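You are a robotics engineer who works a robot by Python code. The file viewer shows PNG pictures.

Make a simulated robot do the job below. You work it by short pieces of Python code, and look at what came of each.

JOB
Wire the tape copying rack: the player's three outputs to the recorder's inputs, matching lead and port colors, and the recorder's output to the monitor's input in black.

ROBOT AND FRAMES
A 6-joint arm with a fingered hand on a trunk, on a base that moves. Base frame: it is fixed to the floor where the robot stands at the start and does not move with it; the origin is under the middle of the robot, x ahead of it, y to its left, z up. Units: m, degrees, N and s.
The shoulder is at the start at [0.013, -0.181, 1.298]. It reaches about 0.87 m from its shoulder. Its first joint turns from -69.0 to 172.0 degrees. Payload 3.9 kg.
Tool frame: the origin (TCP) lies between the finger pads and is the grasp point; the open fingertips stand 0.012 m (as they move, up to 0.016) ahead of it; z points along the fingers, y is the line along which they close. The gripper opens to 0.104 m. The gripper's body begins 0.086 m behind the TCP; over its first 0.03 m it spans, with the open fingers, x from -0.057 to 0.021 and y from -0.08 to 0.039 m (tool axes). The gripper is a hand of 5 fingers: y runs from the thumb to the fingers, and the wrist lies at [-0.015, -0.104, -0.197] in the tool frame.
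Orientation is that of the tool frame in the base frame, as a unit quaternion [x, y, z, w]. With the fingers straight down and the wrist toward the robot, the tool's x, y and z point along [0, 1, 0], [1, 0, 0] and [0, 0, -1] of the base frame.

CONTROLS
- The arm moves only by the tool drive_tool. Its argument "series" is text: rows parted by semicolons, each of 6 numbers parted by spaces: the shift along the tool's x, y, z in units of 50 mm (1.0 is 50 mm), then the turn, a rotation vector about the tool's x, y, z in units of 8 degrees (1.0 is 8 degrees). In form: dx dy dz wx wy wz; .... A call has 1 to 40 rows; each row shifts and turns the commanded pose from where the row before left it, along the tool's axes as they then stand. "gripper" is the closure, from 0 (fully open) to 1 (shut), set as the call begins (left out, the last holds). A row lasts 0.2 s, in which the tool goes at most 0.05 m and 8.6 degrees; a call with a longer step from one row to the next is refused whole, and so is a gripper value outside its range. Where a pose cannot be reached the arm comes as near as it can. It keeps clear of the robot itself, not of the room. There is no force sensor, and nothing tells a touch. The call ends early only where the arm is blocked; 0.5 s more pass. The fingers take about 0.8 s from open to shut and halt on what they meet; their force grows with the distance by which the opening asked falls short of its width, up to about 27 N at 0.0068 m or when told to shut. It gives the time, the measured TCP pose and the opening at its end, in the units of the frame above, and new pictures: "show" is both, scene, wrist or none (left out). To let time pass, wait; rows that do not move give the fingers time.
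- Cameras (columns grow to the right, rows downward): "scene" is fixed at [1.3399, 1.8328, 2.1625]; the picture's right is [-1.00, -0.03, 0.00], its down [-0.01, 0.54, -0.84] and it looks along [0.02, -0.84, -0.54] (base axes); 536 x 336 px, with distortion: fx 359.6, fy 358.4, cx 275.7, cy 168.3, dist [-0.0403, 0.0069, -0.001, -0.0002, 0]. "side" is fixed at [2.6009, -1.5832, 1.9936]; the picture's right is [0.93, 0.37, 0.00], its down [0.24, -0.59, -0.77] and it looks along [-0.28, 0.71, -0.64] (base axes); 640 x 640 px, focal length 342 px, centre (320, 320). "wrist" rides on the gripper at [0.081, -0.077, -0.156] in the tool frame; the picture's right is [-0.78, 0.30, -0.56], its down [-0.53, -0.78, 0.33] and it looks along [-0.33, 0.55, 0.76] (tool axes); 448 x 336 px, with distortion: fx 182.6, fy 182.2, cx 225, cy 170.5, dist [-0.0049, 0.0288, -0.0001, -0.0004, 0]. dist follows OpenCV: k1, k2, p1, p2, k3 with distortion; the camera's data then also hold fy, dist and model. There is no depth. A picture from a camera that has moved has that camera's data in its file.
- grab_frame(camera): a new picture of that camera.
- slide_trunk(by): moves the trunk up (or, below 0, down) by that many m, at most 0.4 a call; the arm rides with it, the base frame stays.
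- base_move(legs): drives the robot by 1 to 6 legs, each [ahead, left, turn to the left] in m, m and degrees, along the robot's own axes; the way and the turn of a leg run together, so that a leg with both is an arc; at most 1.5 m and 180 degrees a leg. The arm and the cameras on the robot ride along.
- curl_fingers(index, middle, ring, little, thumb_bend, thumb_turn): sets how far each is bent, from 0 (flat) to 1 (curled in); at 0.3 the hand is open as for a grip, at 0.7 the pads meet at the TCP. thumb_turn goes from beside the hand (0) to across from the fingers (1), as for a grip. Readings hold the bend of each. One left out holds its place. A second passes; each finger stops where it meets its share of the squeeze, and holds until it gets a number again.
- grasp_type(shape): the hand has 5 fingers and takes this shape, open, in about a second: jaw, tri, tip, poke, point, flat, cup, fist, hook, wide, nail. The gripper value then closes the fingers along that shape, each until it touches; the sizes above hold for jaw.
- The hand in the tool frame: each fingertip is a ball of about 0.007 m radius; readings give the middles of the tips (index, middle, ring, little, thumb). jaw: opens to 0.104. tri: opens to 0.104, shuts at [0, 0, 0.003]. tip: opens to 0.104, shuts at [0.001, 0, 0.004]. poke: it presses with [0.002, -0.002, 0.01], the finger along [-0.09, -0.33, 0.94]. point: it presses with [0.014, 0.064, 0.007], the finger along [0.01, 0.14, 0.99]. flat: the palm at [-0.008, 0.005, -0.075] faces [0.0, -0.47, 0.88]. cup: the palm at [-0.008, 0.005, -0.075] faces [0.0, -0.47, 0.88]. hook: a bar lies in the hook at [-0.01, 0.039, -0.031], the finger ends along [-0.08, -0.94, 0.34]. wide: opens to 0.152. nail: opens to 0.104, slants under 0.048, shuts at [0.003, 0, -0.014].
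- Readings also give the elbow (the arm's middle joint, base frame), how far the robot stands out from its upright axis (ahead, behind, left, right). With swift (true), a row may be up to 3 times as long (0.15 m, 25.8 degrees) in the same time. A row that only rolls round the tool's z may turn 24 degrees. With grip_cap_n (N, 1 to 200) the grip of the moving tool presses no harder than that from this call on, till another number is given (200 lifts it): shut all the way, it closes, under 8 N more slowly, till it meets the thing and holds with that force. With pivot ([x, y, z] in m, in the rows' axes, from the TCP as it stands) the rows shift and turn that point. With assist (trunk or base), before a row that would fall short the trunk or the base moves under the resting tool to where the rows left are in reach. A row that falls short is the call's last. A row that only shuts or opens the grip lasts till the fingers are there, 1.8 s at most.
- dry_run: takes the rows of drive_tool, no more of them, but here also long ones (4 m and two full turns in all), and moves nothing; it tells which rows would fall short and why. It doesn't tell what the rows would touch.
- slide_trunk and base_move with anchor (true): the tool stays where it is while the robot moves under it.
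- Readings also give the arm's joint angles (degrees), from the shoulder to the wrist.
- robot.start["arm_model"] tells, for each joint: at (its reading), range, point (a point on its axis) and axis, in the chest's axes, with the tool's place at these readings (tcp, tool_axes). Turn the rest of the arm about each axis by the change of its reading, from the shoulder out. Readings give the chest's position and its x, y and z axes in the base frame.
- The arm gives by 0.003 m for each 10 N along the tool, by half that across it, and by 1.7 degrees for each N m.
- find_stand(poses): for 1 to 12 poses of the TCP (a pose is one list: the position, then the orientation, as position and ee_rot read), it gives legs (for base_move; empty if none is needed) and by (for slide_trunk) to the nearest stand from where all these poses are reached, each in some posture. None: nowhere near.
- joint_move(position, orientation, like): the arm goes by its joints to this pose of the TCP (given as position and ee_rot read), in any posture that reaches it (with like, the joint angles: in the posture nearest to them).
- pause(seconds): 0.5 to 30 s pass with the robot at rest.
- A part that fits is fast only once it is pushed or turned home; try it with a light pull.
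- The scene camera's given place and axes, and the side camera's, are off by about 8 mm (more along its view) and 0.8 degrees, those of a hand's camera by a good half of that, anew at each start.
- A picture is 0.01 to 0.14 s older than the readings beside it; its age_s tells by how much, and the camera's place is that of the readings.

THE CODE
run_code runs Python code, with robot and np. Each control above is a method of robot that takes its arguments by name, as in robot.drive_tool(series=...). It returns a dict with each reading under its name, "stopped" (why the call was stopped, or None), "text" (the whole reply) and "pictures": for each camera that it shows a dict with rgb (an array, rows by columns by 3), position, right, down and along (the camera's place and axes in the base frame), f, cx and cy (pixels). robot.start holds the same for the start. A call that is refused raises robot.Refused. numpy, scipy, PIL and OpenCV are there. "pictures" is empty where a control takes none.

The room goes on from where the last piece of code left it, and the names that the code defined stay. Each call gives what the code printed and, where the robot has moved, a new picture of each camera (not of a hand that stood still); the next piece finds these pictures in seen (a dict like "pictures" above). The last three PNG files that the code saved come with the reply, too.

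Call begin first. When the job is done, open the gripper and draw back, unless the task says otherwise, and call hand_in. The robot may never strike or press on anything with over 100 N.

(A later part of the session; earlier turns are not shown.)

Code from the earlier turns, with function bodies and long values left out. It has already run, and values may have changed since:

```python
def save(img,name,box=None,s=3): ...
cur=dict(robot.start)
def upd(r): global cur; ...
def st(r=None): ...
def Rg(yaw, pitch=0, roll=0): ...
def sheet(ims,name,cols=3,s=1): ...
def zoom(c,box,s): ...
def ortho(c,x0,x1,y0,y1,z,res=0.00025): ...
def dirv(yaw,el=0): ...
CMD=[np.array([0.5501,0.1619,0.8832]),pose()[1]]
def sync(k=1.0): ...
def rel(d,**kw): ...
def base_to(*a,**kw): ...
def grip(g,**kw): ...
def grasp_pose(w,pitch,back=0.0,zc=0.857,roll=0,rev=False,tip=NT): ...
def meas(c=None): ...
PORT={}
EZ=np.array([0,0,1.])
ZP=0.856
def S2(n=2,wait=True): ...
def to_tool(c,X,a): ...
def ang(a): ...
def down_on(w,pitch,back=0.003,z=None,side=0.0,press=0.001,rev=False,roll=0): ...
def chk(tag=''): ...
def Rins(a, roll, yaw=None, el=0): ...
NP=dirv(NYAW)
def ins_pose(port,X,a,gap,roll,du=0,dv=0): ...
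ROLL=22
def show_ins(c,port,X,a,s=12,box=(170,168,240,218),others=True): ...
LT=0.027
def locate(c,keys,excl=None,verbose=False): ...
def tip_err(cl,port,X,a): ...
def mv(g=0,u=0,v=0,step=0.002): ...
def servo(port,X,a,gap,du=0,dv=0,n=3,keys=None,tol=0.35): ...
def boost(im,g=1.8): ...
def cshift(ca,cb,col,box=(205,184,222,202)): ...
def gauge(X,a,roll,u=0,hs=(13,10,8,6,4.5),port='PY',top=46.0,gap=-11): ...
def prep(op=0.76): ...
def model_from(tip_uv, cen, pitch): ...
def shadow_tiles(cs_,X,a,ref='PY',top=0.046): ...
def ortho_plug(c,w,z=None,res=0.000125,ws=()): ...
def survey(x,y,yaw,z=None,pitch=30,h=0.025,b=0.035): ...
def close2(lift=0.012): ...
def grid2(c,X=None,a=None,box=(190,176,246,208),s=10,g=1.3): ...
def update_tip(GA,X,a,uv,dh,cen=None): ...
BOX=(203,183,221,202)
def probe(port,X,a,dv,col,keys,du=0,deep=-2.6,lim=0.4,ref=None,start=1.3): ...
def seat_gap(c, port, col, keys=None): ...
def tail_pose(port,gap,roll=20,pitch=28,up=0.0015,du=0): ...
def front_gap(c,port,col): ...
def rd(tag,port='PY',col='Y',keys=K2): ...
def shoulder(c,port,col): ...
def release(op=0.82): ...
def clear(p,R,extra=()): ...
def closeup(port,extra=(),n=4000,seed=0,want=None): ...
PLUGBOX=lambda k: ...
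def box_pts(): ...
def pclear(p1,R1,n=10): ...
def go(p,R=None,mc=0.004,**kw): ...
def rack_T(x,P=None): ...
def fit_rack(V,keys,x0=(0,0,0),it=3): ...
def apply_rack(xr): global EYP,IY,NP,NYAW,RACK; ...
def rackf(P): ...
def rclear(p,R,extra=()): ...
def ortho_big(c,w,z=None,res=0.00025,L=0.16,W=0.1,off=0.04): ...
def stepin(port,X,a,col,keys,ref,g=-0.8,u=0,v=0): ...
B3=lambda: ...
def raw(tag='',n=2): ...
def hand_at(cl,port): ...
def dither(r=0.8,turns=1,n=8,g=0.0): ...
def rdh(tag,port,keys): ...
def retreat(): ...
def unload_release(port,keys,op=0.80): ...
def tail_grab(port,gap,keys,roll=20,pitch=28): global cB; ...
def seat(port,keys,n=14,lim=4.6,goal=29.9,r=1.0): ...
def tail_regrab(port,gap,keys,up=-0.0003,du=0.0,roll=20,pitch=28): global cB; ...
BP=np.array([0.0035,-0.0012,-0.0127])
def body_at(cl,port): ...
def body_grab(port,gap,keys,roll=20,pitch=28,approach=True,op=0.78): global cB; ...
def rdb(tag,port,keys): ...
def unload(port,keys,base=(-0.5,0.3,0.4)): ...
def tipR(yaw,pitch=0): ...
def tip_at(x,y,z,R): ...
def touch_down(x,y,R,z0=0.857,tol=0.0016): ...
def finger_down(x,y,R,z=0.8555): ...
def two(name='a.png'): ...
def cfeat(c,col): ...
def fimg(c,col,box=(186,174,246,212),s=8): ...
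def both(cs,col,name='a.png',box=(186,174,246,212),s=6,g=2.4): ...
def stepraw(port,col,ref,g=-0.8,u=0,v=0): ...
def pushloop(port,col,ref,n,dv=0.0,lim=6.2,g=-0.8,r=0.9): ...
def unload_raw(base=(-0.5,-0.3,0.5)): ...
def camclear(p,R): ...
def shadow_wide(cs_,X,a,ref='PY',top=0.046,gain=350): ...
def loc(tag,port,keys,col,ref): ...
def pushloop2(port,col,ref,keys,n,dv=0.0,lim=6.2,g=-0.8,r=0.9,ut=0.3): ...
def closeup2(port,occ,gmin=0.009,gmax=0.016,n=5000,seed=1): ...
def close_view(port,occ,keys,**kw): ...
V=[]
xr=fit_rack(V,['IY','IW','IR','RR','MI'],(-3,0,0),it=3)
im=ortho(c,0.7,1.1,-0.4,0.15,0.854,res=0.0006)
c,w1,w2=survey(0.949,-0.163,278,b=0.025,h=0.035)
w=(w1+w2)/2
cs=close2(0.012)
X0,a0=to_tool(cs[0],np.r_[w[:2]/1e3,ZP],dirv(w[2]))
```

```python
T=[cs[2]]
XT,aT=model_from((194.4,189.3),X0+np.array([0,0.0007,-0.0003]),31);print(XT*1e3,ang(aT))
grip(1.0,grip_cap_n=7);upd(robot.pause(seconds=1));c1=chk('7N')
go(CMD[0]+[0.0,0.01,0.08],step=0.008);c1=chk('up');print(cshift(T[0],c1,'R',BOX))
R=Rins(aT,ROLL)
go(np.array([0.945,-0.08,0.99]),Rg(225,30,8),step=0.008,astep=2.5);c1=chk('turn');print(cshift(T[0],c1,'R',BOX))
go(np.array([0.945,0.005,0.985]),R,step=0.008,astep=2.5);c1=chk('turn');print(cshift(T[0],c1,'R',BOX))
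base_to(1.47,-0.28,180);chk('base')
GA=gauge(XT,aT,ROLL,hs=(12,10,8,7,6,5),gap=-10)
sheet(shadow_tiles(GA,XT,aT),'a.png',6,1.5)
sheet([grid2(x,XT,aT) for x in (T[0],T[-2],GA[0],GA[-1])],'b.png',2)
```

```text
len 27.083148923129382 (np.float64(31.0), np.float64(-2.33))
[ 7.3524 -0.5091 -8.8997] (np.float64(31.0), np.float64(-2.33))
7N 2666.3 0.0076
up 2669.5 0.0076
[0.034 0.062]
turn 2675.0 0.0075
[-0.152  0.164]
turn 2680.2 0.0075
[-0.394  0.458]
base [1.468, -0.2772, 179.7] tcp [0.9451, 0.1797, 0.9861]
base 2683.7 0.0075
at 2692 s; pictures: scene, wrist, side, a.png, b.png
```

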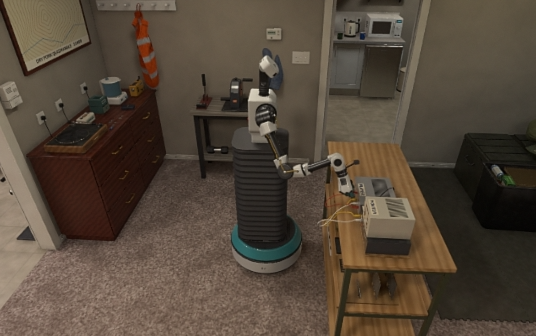

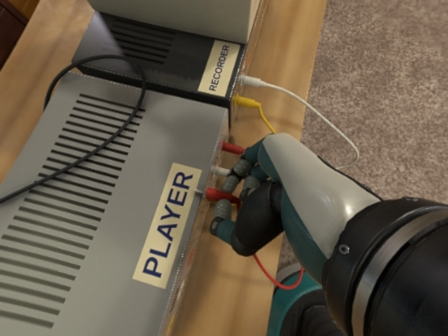

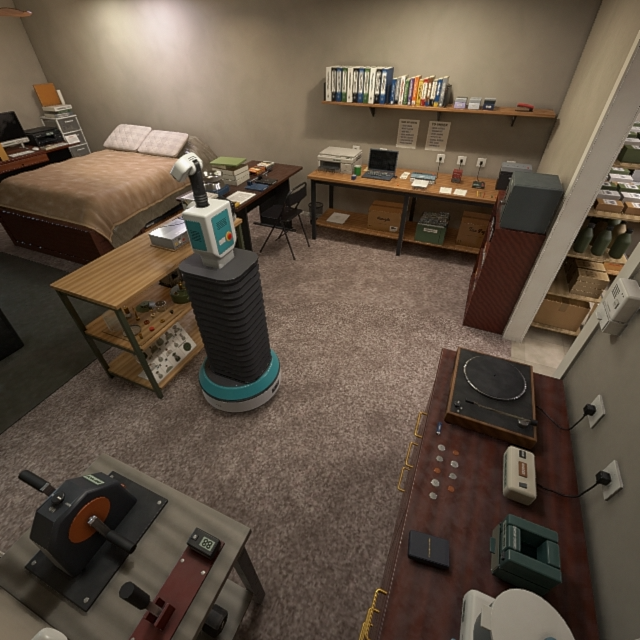

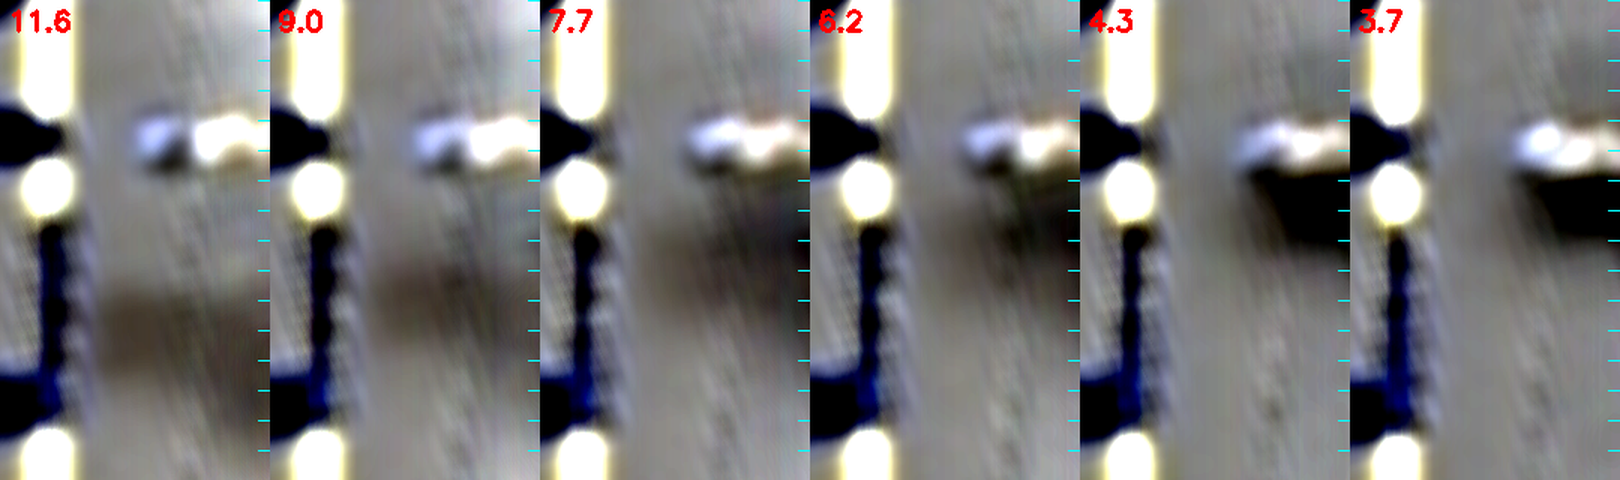

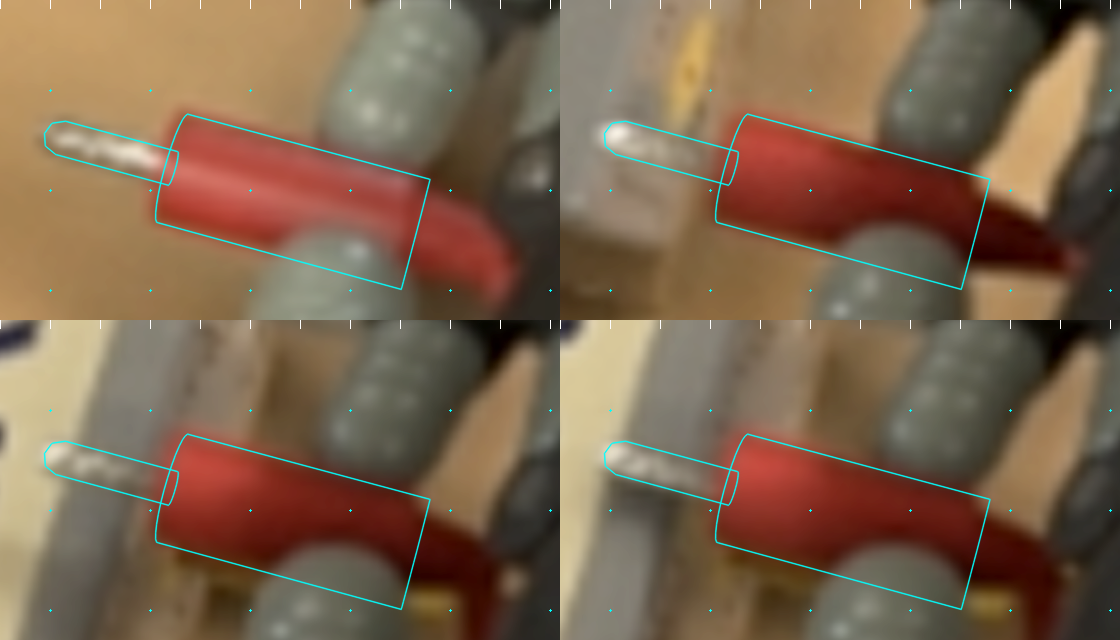

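```python
X,a=update_tip(GA,XT,aT,(194.3,189.0),0.2,cen=XT)
BOX=(201,182,219,201)
rel([0.0,0,0.016]);mv(38,0,0,step=0.008)
base_to(1.485,-0.065,180)
p,R=ins_pose('RR',X,a,0.016,ROLL)
print(camclear(*ins_pose('RR',X,a,-0.009,ROLL)),camclear(*ins_pose('RR',X,a,-0.019,ROLL)))
go(p+[0.004,0,0.05],R,step=0.008,astep=2.5)
c1=chk('above')
go(p+[0,0,0.010],R,step=0.006);c2=chk('near')
go(p,R,step=0.004)
KT=['MI','MO','RO','RR']
cl=servo('RR',X,a,8,keys=KT);ref=cl
locate(S2(2),KT,verbose=True)
save(boost(show_ins(cl,'RR',X,a,s=9,box=(160,150,270,240)),1.6),'a.png',None,1)
```

```text
tip [30.7585 -1.4506  4.8352] len 27.15470789707449 (np.float64(30.4), np.float64(-1.99))
base [1.4833, -0.0672, 179.4] tcp [0.9876, 0.3798, 0.9532]
(np.float64(0.02988863877160002), array([0.0314, 0.2051, 1.0856])) (np.float64(0.02015448498380976), array([0.0214, 0.2051, 1.0856]))
above 2699.6 0.0075
near 2701.9 0.0075
tip gap,u,v [17.11 -0.11  1.65]
tip gap,u,v [ 7.21 -0.33 -0.59]
tip gap,u,v [ 7.3   0.49 -0.48]
tip gap,u,v [ 8.95  0.64 -0.48]
corr [ 0.52  0.44  0.36  0.81 -0.53  0.78] {'MI': [-0.01, 0.05], 'MO': [0.01, -0.1], 'RO': [-0.19, 0.83], 'RR': [0.39, -0.13]}
at 2708 s; pictures: scene, wrist, side, a.png
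```

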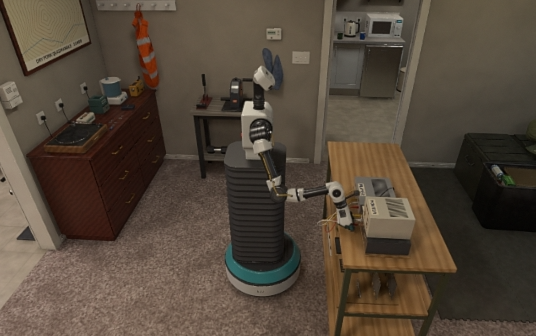

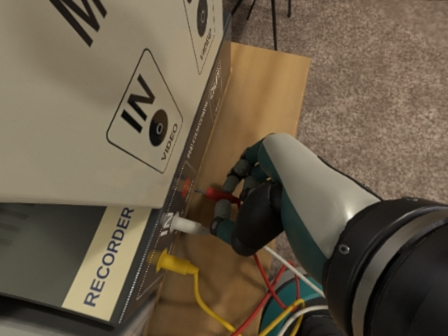

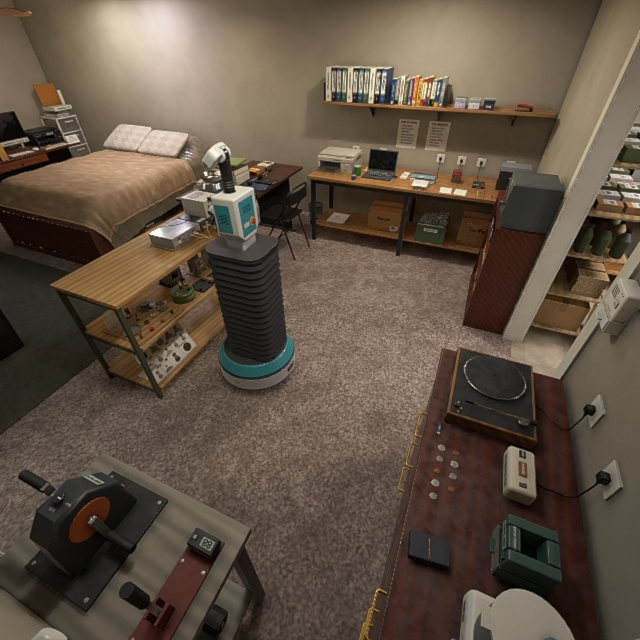

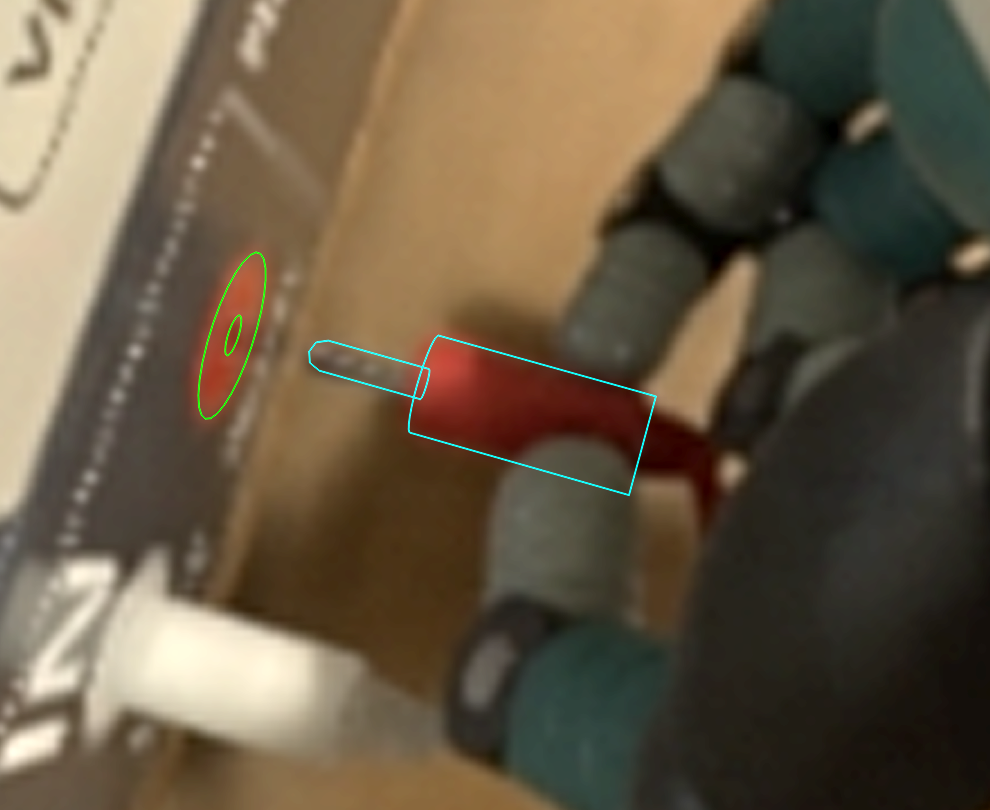

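```python
import inspect as _insp
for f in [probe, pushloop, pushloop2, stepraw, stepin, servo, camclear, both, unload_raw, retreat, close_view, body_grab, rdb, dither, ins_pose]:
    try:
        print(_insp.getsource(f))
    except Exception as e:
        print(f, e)
```

```text
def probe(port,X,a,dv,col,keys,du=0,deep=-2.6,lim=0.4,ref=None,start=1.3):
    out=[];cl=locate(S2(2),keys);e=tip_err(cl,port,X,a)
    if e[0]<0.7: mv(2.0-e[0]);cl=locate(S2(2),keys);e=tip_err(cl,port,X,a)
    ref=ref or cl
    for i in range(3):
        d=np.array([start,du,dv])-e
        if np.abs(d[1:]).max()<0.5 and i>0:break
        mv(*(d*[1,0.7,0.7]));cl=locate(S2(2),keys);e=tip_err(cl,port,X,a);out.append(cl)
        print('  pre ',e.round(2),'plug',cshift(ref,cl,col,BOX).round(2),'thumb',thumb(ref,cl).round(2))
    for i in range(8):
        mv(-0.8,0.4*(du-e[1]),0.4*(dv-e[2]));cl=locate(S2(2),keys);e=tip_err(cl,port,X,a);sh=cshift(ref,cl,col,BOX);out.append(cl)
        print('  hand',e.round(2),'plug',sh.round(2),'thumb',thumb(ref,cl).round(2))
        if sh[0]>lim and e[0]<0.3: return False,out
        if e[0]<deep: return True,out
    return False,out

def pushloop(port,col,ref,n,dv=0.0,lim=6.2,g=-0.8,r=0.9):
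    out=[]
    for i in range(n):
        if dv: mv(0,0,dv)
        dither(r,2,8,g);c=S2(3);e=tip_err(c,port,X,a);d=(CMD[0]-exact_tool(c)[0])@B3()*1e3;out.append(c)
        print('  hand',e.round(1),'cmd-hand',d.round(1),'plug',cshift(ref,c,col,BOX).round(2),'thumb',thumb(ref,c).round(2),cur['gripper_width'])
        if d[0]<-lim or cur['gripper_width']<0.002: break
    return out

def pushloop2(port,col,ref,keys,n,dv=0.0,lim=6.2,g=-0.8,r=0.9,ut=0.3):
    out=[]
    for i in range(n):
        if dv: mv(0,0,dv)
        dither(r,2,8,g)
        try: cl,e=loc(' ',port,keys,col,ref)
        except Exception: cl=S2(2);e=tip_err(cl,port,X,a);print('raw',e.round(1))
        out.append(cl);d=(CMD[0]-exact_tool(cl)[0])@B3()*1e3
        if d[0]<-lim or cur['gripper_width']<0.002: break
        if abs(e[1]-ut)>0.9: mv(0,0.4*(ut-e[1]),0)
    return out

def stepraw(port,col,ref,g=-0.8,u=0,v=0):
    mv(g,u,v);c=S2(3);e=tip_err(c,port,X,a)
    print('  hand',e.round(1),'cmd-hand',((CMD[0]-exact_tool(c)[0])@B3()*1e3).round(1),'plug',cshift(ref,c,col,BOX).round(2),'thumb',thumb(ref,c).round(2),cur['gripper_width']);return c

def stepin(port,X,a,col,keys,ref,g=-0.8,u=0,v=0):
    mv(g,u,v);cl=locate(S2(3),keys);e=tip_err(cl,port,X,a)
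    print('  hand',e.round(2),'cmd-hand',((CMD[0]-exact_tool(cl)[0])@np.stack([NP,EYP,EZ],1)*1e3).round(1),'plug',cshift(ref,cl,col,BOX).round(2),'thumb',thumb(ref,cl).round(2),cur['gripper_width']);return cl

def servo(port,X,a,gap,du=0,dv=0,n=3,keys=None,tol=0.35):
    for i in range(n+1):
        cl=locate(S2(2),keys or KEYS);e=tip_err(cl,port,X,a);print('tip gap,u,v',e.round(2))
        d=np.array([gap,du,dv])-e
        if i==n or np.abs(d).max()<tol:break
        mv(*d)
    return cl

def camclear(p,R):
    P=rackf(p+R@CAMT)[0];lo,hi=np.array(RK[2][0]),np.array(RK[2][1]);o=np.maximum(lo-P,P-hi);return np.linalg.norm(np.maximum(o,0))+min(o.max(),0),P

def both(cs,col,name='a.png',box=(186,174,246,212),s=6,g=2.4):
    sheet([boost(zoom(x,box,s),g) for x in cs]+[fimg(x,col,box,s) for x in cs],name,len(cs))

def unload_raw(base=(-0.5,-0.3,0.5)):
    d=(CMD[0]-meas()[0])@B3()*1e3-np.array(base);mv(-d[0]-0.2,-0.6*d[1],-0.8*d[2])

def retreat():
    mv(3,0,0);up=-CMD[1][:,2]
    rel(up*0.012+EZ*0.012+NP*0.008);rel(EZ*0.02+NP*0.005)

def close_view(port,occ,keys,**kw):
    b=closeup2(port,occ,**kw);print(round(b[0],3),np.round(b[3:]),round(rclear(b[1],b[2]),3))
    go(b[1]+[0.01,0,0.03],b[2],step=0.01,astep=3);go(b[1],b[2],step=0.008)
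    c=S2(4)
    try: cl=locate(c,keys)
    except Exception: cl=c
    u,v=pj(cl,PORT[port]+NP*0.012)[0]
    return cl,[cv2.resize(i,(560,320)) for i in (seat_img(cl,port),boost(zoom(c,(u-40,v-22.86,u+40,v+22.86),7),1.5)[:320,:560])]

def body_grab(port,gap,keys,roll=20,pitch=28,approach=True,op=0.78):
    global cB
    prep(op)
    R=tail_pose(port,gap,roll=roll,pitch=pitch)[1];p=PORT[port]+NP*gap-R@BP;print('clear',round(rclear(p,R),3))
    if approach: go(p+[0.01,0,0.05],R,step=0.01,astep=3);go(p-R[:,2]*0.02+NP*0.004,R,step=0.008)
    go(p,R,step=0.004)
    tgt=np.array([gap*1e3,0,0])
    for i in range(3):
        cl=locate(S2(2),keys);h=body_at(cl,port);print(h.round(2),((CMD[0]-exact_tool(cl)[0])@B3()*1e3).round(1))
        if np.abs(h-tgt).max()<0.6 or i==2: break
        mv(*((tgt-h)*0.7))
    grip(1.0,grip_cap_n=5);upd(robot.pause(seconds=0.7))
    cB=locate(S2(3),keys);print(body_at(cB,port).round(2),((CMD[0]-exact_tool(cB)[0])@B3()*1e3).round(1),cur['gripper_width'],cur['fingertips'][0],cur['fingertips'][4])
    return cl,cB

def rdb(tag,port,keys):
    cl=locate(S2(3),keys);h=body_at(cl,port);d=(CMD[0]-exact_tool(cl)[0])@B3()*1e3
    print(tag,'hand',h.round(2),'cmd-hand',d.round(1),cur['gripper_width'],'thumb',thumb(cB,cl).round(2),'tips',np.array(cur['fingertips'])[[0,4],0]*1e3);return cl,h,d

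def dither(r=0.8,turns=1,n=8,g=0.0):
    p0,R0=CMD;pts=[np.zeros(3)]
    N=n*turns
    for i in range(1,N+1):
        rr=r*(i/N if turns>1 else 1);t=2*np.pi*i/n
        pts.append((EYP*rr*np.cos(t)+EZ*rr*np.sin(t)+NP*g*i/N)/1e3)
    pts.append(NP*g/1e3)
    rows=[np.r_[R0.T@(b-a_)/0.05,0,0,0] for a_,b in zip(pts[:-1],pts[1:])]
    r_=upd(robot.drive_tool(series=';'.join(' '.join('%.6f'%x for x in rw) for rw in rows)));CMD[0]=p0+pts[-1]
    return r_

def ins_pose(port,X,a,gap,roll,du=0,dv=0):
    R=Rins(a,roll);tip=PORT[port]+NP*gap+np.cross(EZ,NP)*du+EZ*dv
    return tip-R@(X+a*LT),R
at 2708 s; pictures: none, as the robot has not moved
```

```python
keys=['MI','MO','RR']
cl=locate(S2(3),keys);print(tip_err(cl,'RR',X,a).round(2),cshift(ref,cl,'R',BOX),cur['gripper_width'])
print(camclear(*CMD))
sheet([boost(zoom(cl,(150,130,290,235),5),1.8),boost(zoom(cl,(186,174,246,212),10),2.2)],'a.png',1)
```

```text
[ 9.06  0.61 -0.37] [0.048 0.014] 0.0075
(np.float64(0.04708792012881719), array([0.0488, 0.2049, 1.0853]))
Traceback (most recent call last):
  File "code222", line 4, in <module>
    sheet([boost(zoom(cl,(150,130,290,235),5),1.8),boost(zoom(cl,(186,174,246,212),10),2.2)],'a.png',1)
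    ~~~~~^^^^^^^^^^^^^^^^^^^^^^^^^^^^^^^^^^^^^^^^^^^^^^^^^^^^^^^^^^^^^^^^^^^^^^^^^^^^^^^^^^^^^^^^^^^^^^
  File "code12", line 15, in sheet
    for i,im in enumerate(ims):A[i//cols*h:i//cols*h+h,i%cols*w:i%cols*w+w]=im
                               ~^^^^^^^^^^^^^^^^^^^^^^^^^^^^^^^^^^^^^^^^^^^
ValueError: could not broadcast input array from shape (380,600,3) into shape (525,700,3)
at 2708 s; pictures: scene, wrist, side
```

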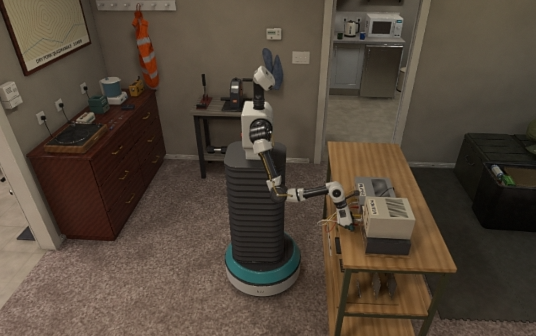

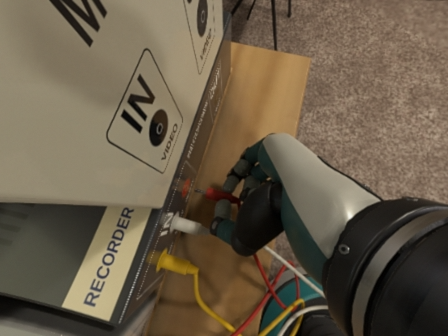

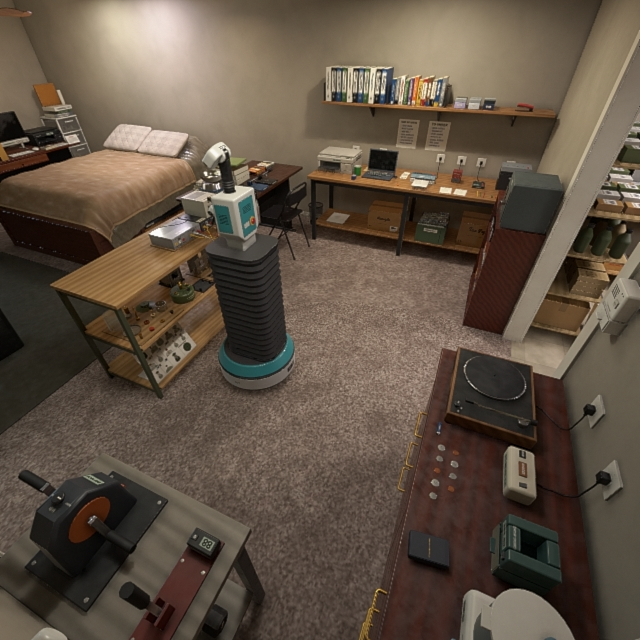

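```python
ok,out=probe('RR',X,a,0.2,'R',keys,ref=ref,deep=-3.2,lim=0.7);print(ok,camclear(*CMD))
both([out[0],out[-1]],'R',box=(176,170,246,212),s=7)
```

```text
pre  [0.31 0.03 0.69] plug [-0.19 -0.06] thumb [-0.05  0.05]
  hand [-0.49 -0.17  0.76] plug [-0.29 -0.08] thumb [-0.05  0.05]
  hand [-0.5  -0.28  0.86] plug [-0.24 -0.07] thumb [0.   0.05]
  hand [-1.   -0.15  0.7 ] plug [-0.1  -0.03] thumb [-0.1   0.05]
  hand [-1.61 -0.41  0.03] plug [0.07 0.28] thumb [0.   0.15]
  hand [-2.57  0.54  0.3 ] plug [-0.1  -0.19] thumb [0.2  0.15]
  hand [-3.1   0.49 -0.16] plug [ 0.12 -0.07] thumb [0.4 0.1]
  hand [-4.43  0.47  0.02] plug [0.56 0.06] thumb [ 0.55 -0.2 ]
True (np.float64(0.03387280472794821), array([0.0355, 0.2043, 1.0851]))
at 2717 s; pictures: scene, wrist, side, a.png
```

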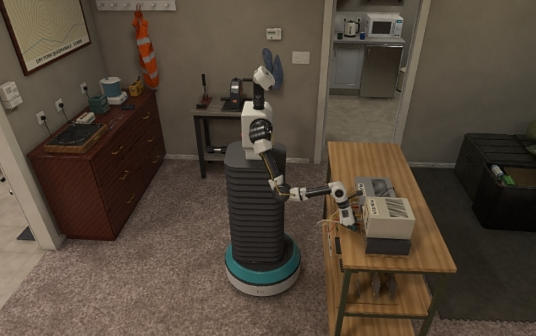

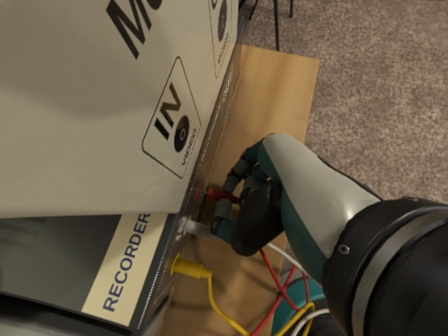

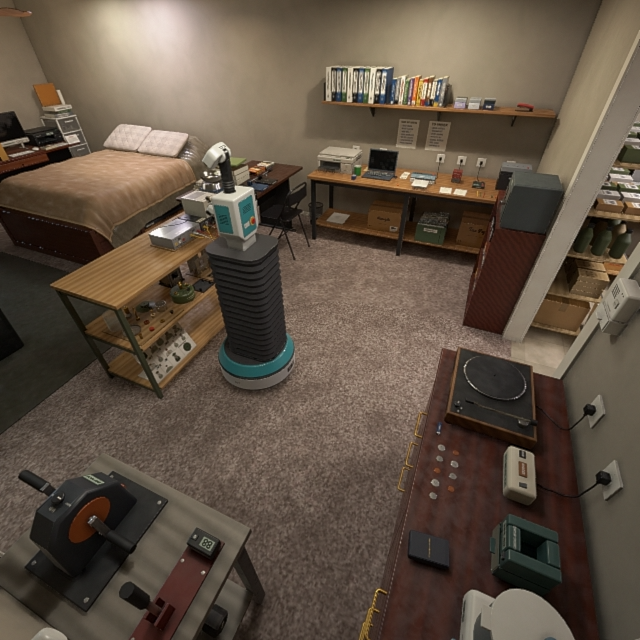

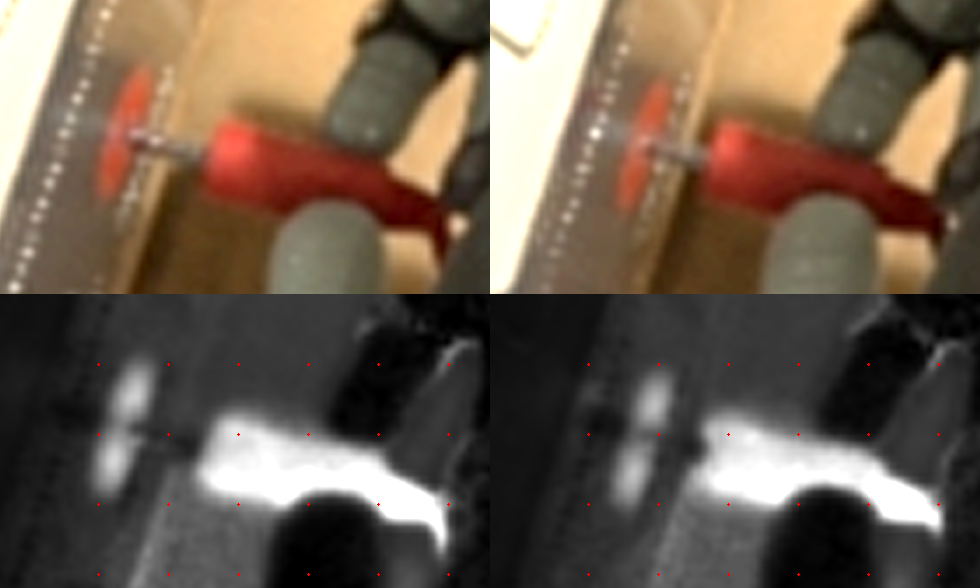

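```python
c0=S2(3);print('raw',tip_err(c0,'RR',X,a).round(2))
o1=pushloop('RR','R',ref,1)
grip(1.0,grip_cap_n=12);upd(robot.pause(seconds=0.5))
o2=pushloop('RR','R',ref,2)
print(camclear(*CMD))
both([c0,o2[-1]],'R',box=(176,170,246,212),s=7)
```

```text
raw [-5.49 -0.16 -0.93]
  hand [-5.9  0.6 -1.1] cmd-hand [ 0.2 -1.3  0.6] plug [1.25 0.  ] thumb [-0.05  0.1 ] 0.008
  hand [-6.3  0.5 -1.8] cmd-hand [-0.2 -1.   1.3] plug [ 0.38 -0.05] thumb [-0.85  0.25] 0.0052
  hand [-5.3 -0.7 -1.7] cmd-hand [-2.   0.1  1.2] plug [ 0.85 -0.06] thumb [-0.8  0.2] 0.0051
(np.float64(0.03150279726448362), array([0.0331, 0.2043, 1.0851]))
at 2731 s; pictures: scene, wrist, side, a.png
```

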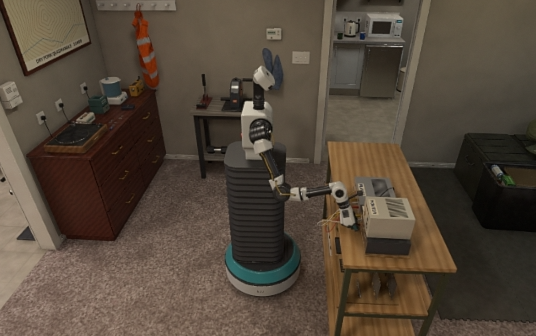

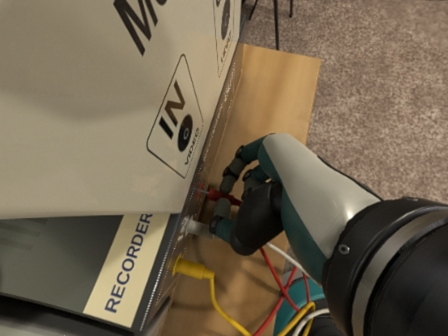

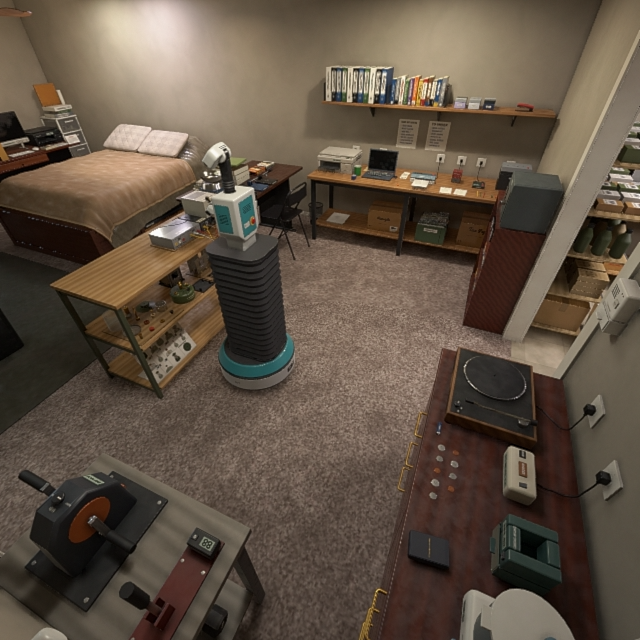

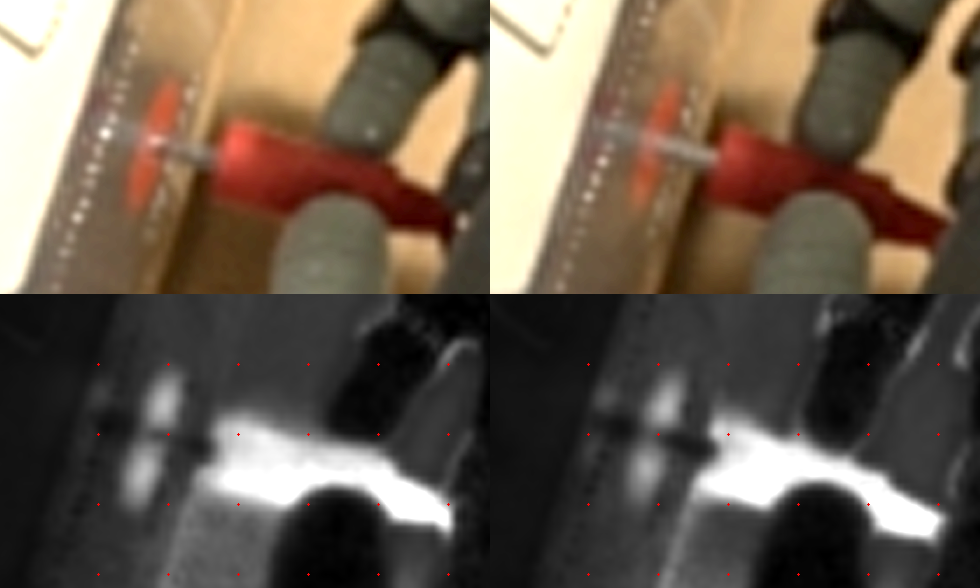

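```python
grip(1.0,grip_cap_n=22);upd(robot.pause(seconds=0.5))
o3=pushloop('RR','R',ref,5,dv=0.25,lim=5.5)
print(camclear(*CMD))
both([o3[0],o3[-1]],'R',box=(176,170,246,212),s=7)
```

```text
hand [-7.9 -1.4 -0.3] cmd-hand [-0.1  0.8  0.2] plug [ 1.34 -0.13] thumb [-1.7 -0.4] 0.0039
  hand [-9.6 -1.1 -0.5] cmd-hand [0.8 0.5 0.6] plug [ 1.97 -0.15] thumb [-0.55  0.65] 0.004
  hand [-9.8 -0.8 -1.5] cmd-hand [0.2 0.2 1.8] plug [ 2.49 -0.16] thumb [0. 1.] 0.004
  hand [-10.2  -0.7  -1.3] cmd-hand [-0.3  0.1  1.8] plug [ 2.59 -0.13] thumb [-0.05  1.15] 0.004
  hand [-10.5  -0.5   0.1] cmd-hand [-0.8 -0.   0.6] plug [ 3.04 -0.42] thumb [0.5  1.25] 0.0041
(np.float64(0.0278248911456634), array([0.0291, 0.2043, 1.0864]))
at 2754 s; pictures: scene, wrist, side, a.png
```

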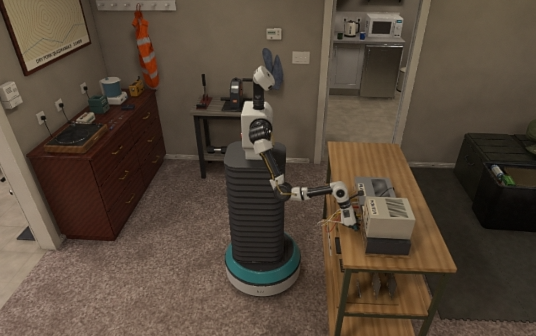

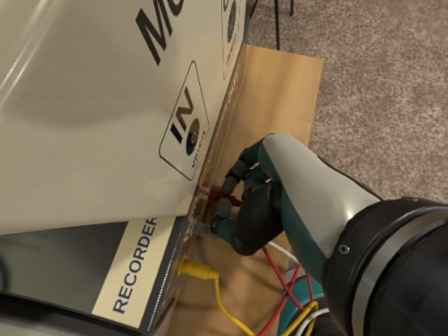

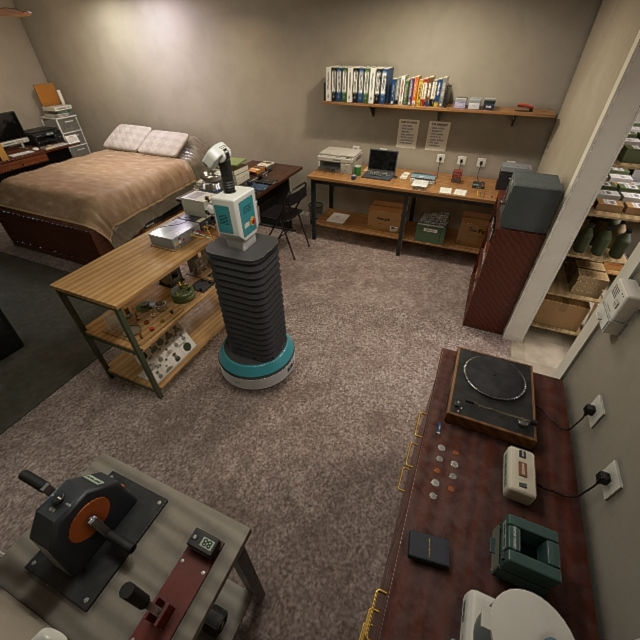

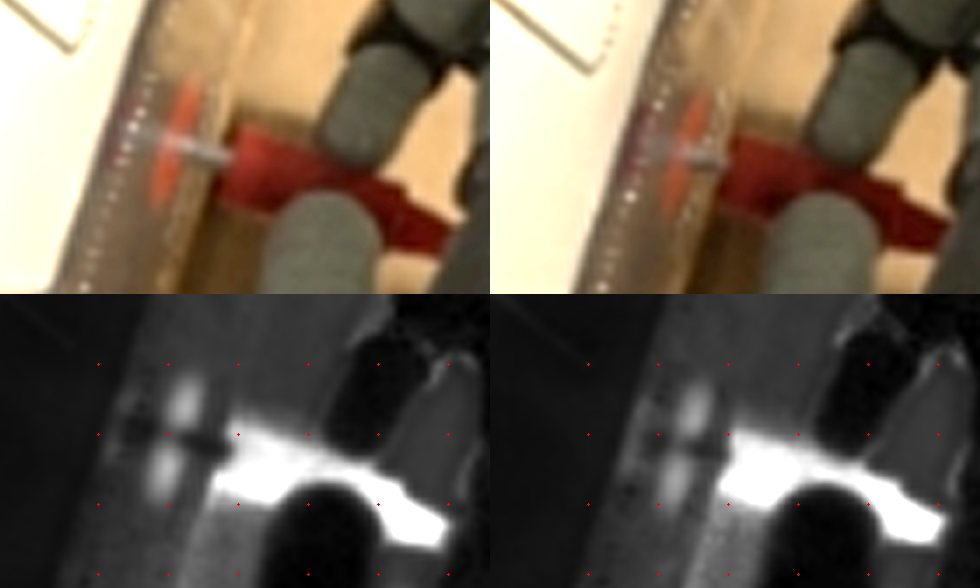

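```python
o4=pushloop('RR','R',ref,4,dv=0.1,lim=5.0)
print(camclear(*CMD))
both([o4[0],o4[-1]],'R',box=(176,170,246,212),s=7)
```

```text
hand [-10.6  -0.5   0.1] cmd-hand [-1.5 -0.1  0.8] plug [ 3.18 -0.37] thumb [0.45 1.35] 0.0041
  hand [-11.2  -0.3  -0.5] cmd-hand [-1.6 -0.2  1.4] plug [ 3.15 -0.28] thumb [0.45 1.35] 0.0037
  hand [-11.5  -0.2  -1.1] cmd-hand [-2.1 -0.3  2.2] plug [ 3.24 -0.2 ] thumb [0.6 1.2] 0.0038
  hand [-11.6  -0.1  -0.4] cmd-hand [-2.8 -0.3  1.5] plug [ 3.35 -0.22] thumb [0.8  1.45] 0.0038
(np.float64(0.02482811917398191), array([0.0259, 0.2043, 1.0868]))
at 2772 s; pictures: scene, wrist, side, a.png
```

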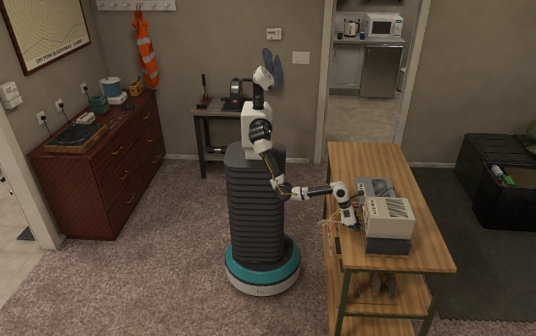

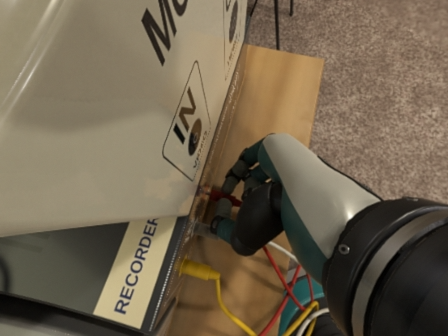

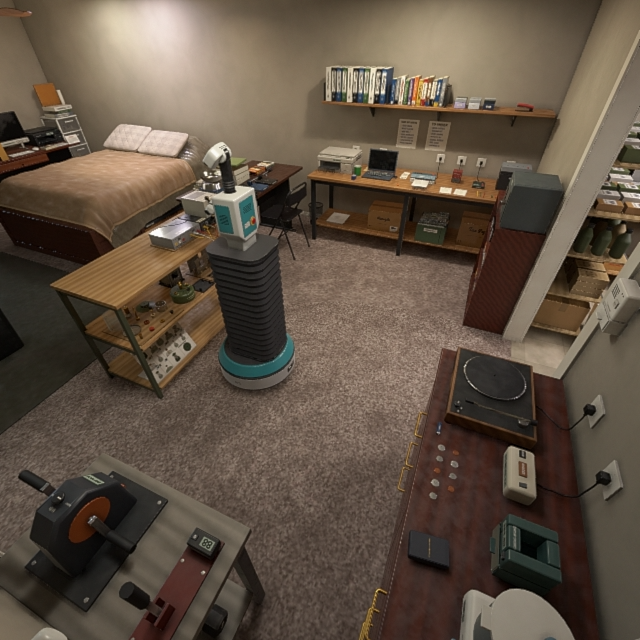

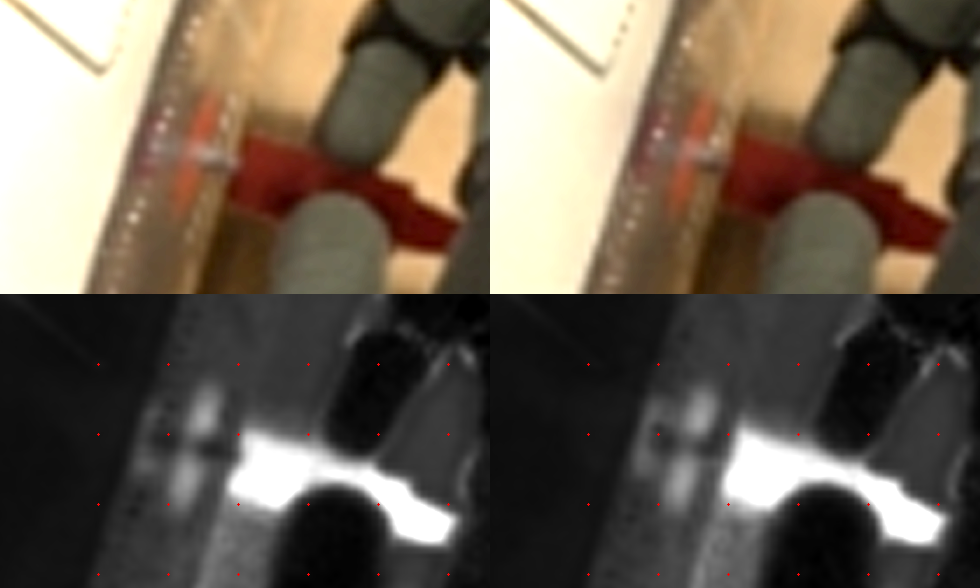

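```python
o5=pushloop('RR','R',ref,3,dv=0.0,lim=5.2)
print(camclear(*meas()))
both([o5[0],o5[-1]],'R',box=(176,170,246,212),s=7)
```

```text
hand [-12.6  -0.    0. ] cmd-hand [-2.6 -0.4  1. ] plug [ 3.54 -0.17] thumb [0.4 1.7] 0.0042
  hand [-13.   -0.2  -0.1] cmd-hand [-3.  -0.2  1.2] plug [3.59 0.01] thumb [0.85 1.75] 0.0048
  hand [-15.1   0.6  -0.2] cmd-hand [-1.8 -1.   1.3] plug [ 4.25 -0.27] thumb [2.7  2.35] 0.0048
(np.float64(0.023396319065999767), array([0.0247, 0.2055, 1.0855]))
at 2784 s; pictures: scene, wrist, side, a.png
```

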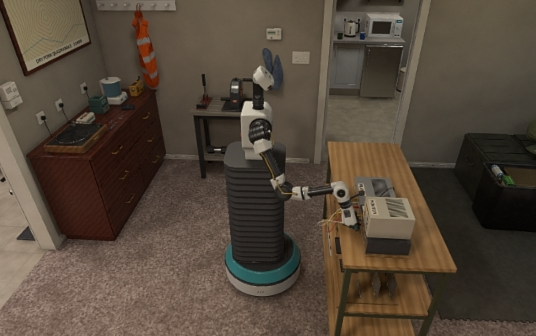

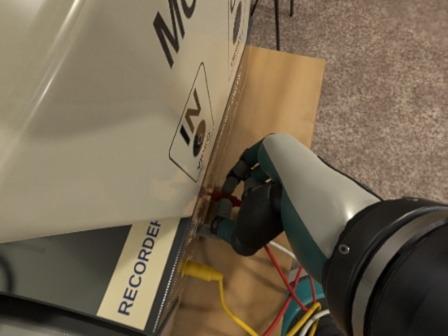

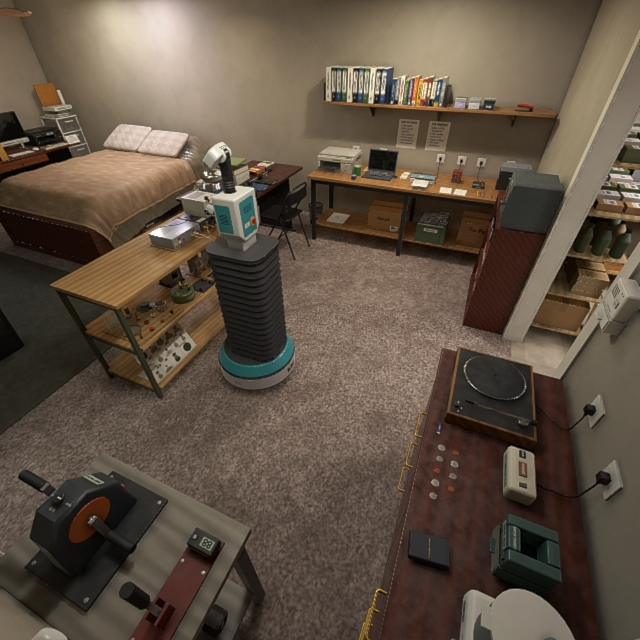

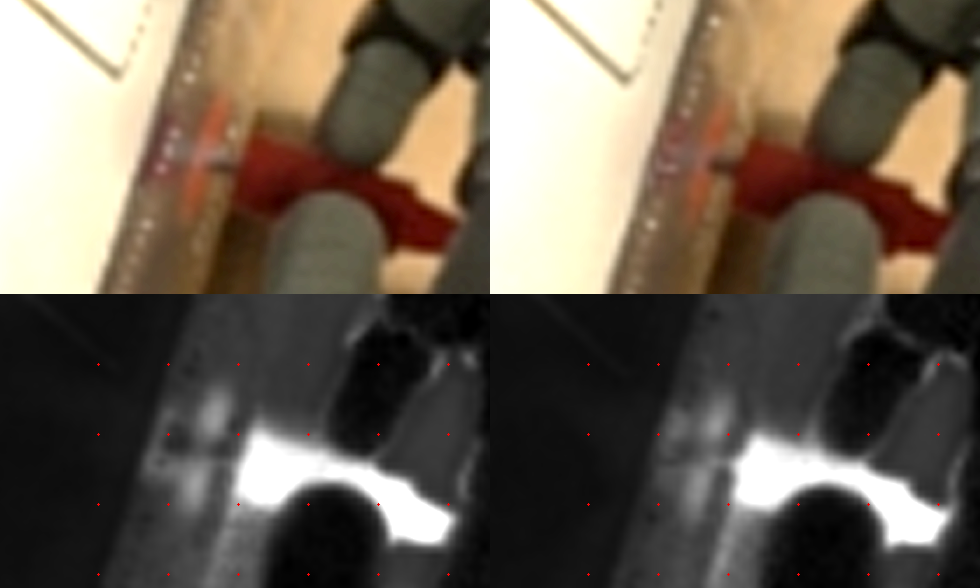

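```python
unload_raw(); release(0.80); upd(robot.pause(seconds=0.5))
c=S2(3)
for pitch in (28,31,34,37):
  for roll in (10,20,30):
    for gap in (0.020,0.028):
        R=tail_pose('RR',gap,roll=roll,pitch=pitch)[1];p=PORT['RR']+NP*gap-R@BP
        print(pitch,roll,gap,round(camclear(p,R)[0],3),round(rclear(p,R),3))
print(BP,LT,X,a,ROLL)
both([c],'R',box=(166,160,256,222),s=8)
```

```text
28 10 0.02 0.035 0.009
28 10 0.028 0.041 0.016
28 20 0.02 0.022 -0.003
28 20 0.028 0.03 0.005
28 30 0.02 0.022 -0.003
28 30 0.028 0.03 0.005
31 10 0.02 0.042 0.011
31 10 0.028 0.048 0.019
31 20 0.02 0.031 0.006
31 20 0.028 0.039 0.014
31 30 0.02 0.031 0.006
31 30 0.028 0.039 0.014
34 10 0.02 0.048 0.012
34 10 0.028 0.055 0.02
34 20 0.02 0.039 0.012
34 20 0.028 0.047 0.02
34 30 0.02 0.04 0.011
34 30 0.028 0.048 0.019
37 10 0.02 0.056 0.013
37 10 0.028 0.063 0.021
37 20 0.02 0.048 0.013
37 20 0.028 0.056 0.021
37 30 0.02 0.048 0.013
37 30 0.028 0.056 0.021
[ 0.0035 -0.0012 -0.0127] 0.027 [ 0.0075 -0.0005 -0.0088] [ 0.862  -0.0347  0.5058] 22
at 2787 s; pictures: scene, wrist, side, a.png
```

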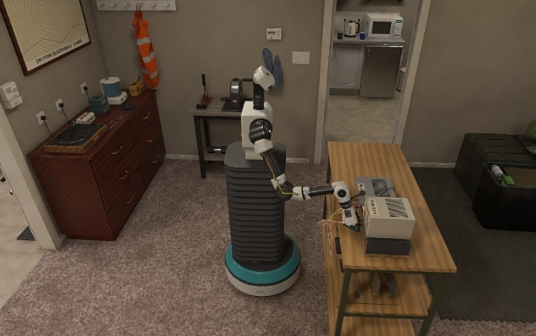

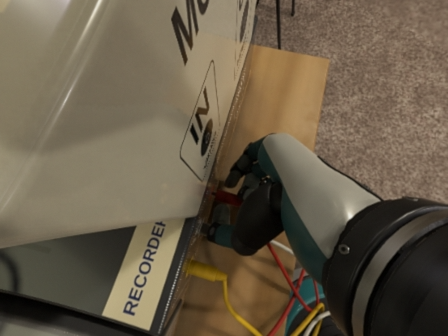

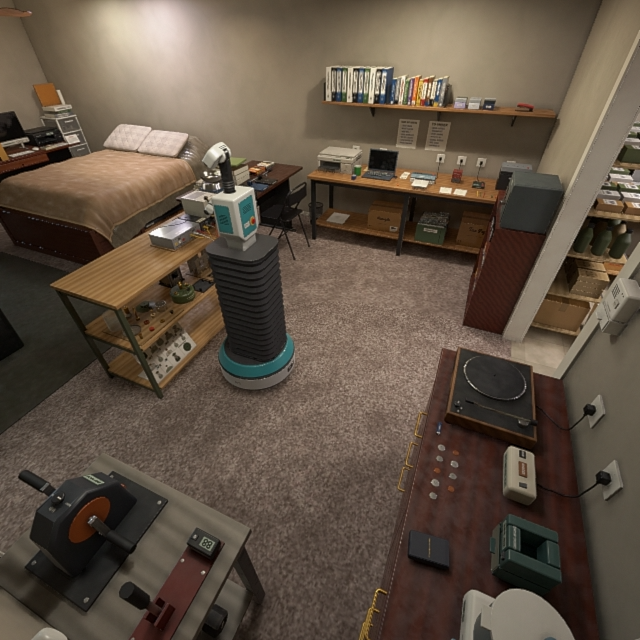

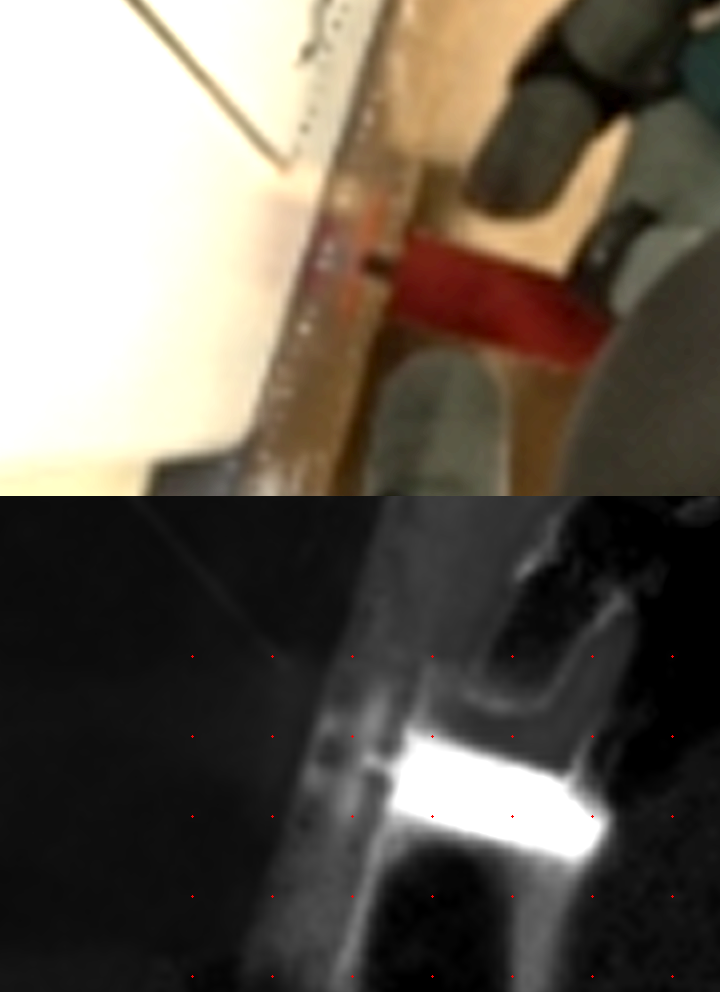

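```python
mv(6,0,0);up=-CMD[1][:,2];rel(up*0.012+EZ*0.012+NP*0.008);rel(EZ*0.01+NP*0.005);sync()
prep(0.78)
R=tail_pose('RR',0.023,roll=20,pitch=33)[1];p=PORT['RR']+NP*0.023-R@BP
go(p-R[:,2]*0.025+NP*0.006+EZ*0.005,R,step=0.008,astep=3)
c=S2(3);cl=locate(c,['MI','MO','RR']);print(body_at(cl,'RR').round(1))
save(boost(zoom(c,(150,130,290,235),7),1.8),'a.png')
```

```text
!! pose error [-0.0044 -0.0018 -0.0031]
!! pose error [-0.0047 -0.0022 -0.0047]
!! pose error [-0.0046 -0.0006 -0.0035]
[42.5  6.1 24.9]
at 2793 s; pictures: scene, wrist, side
```

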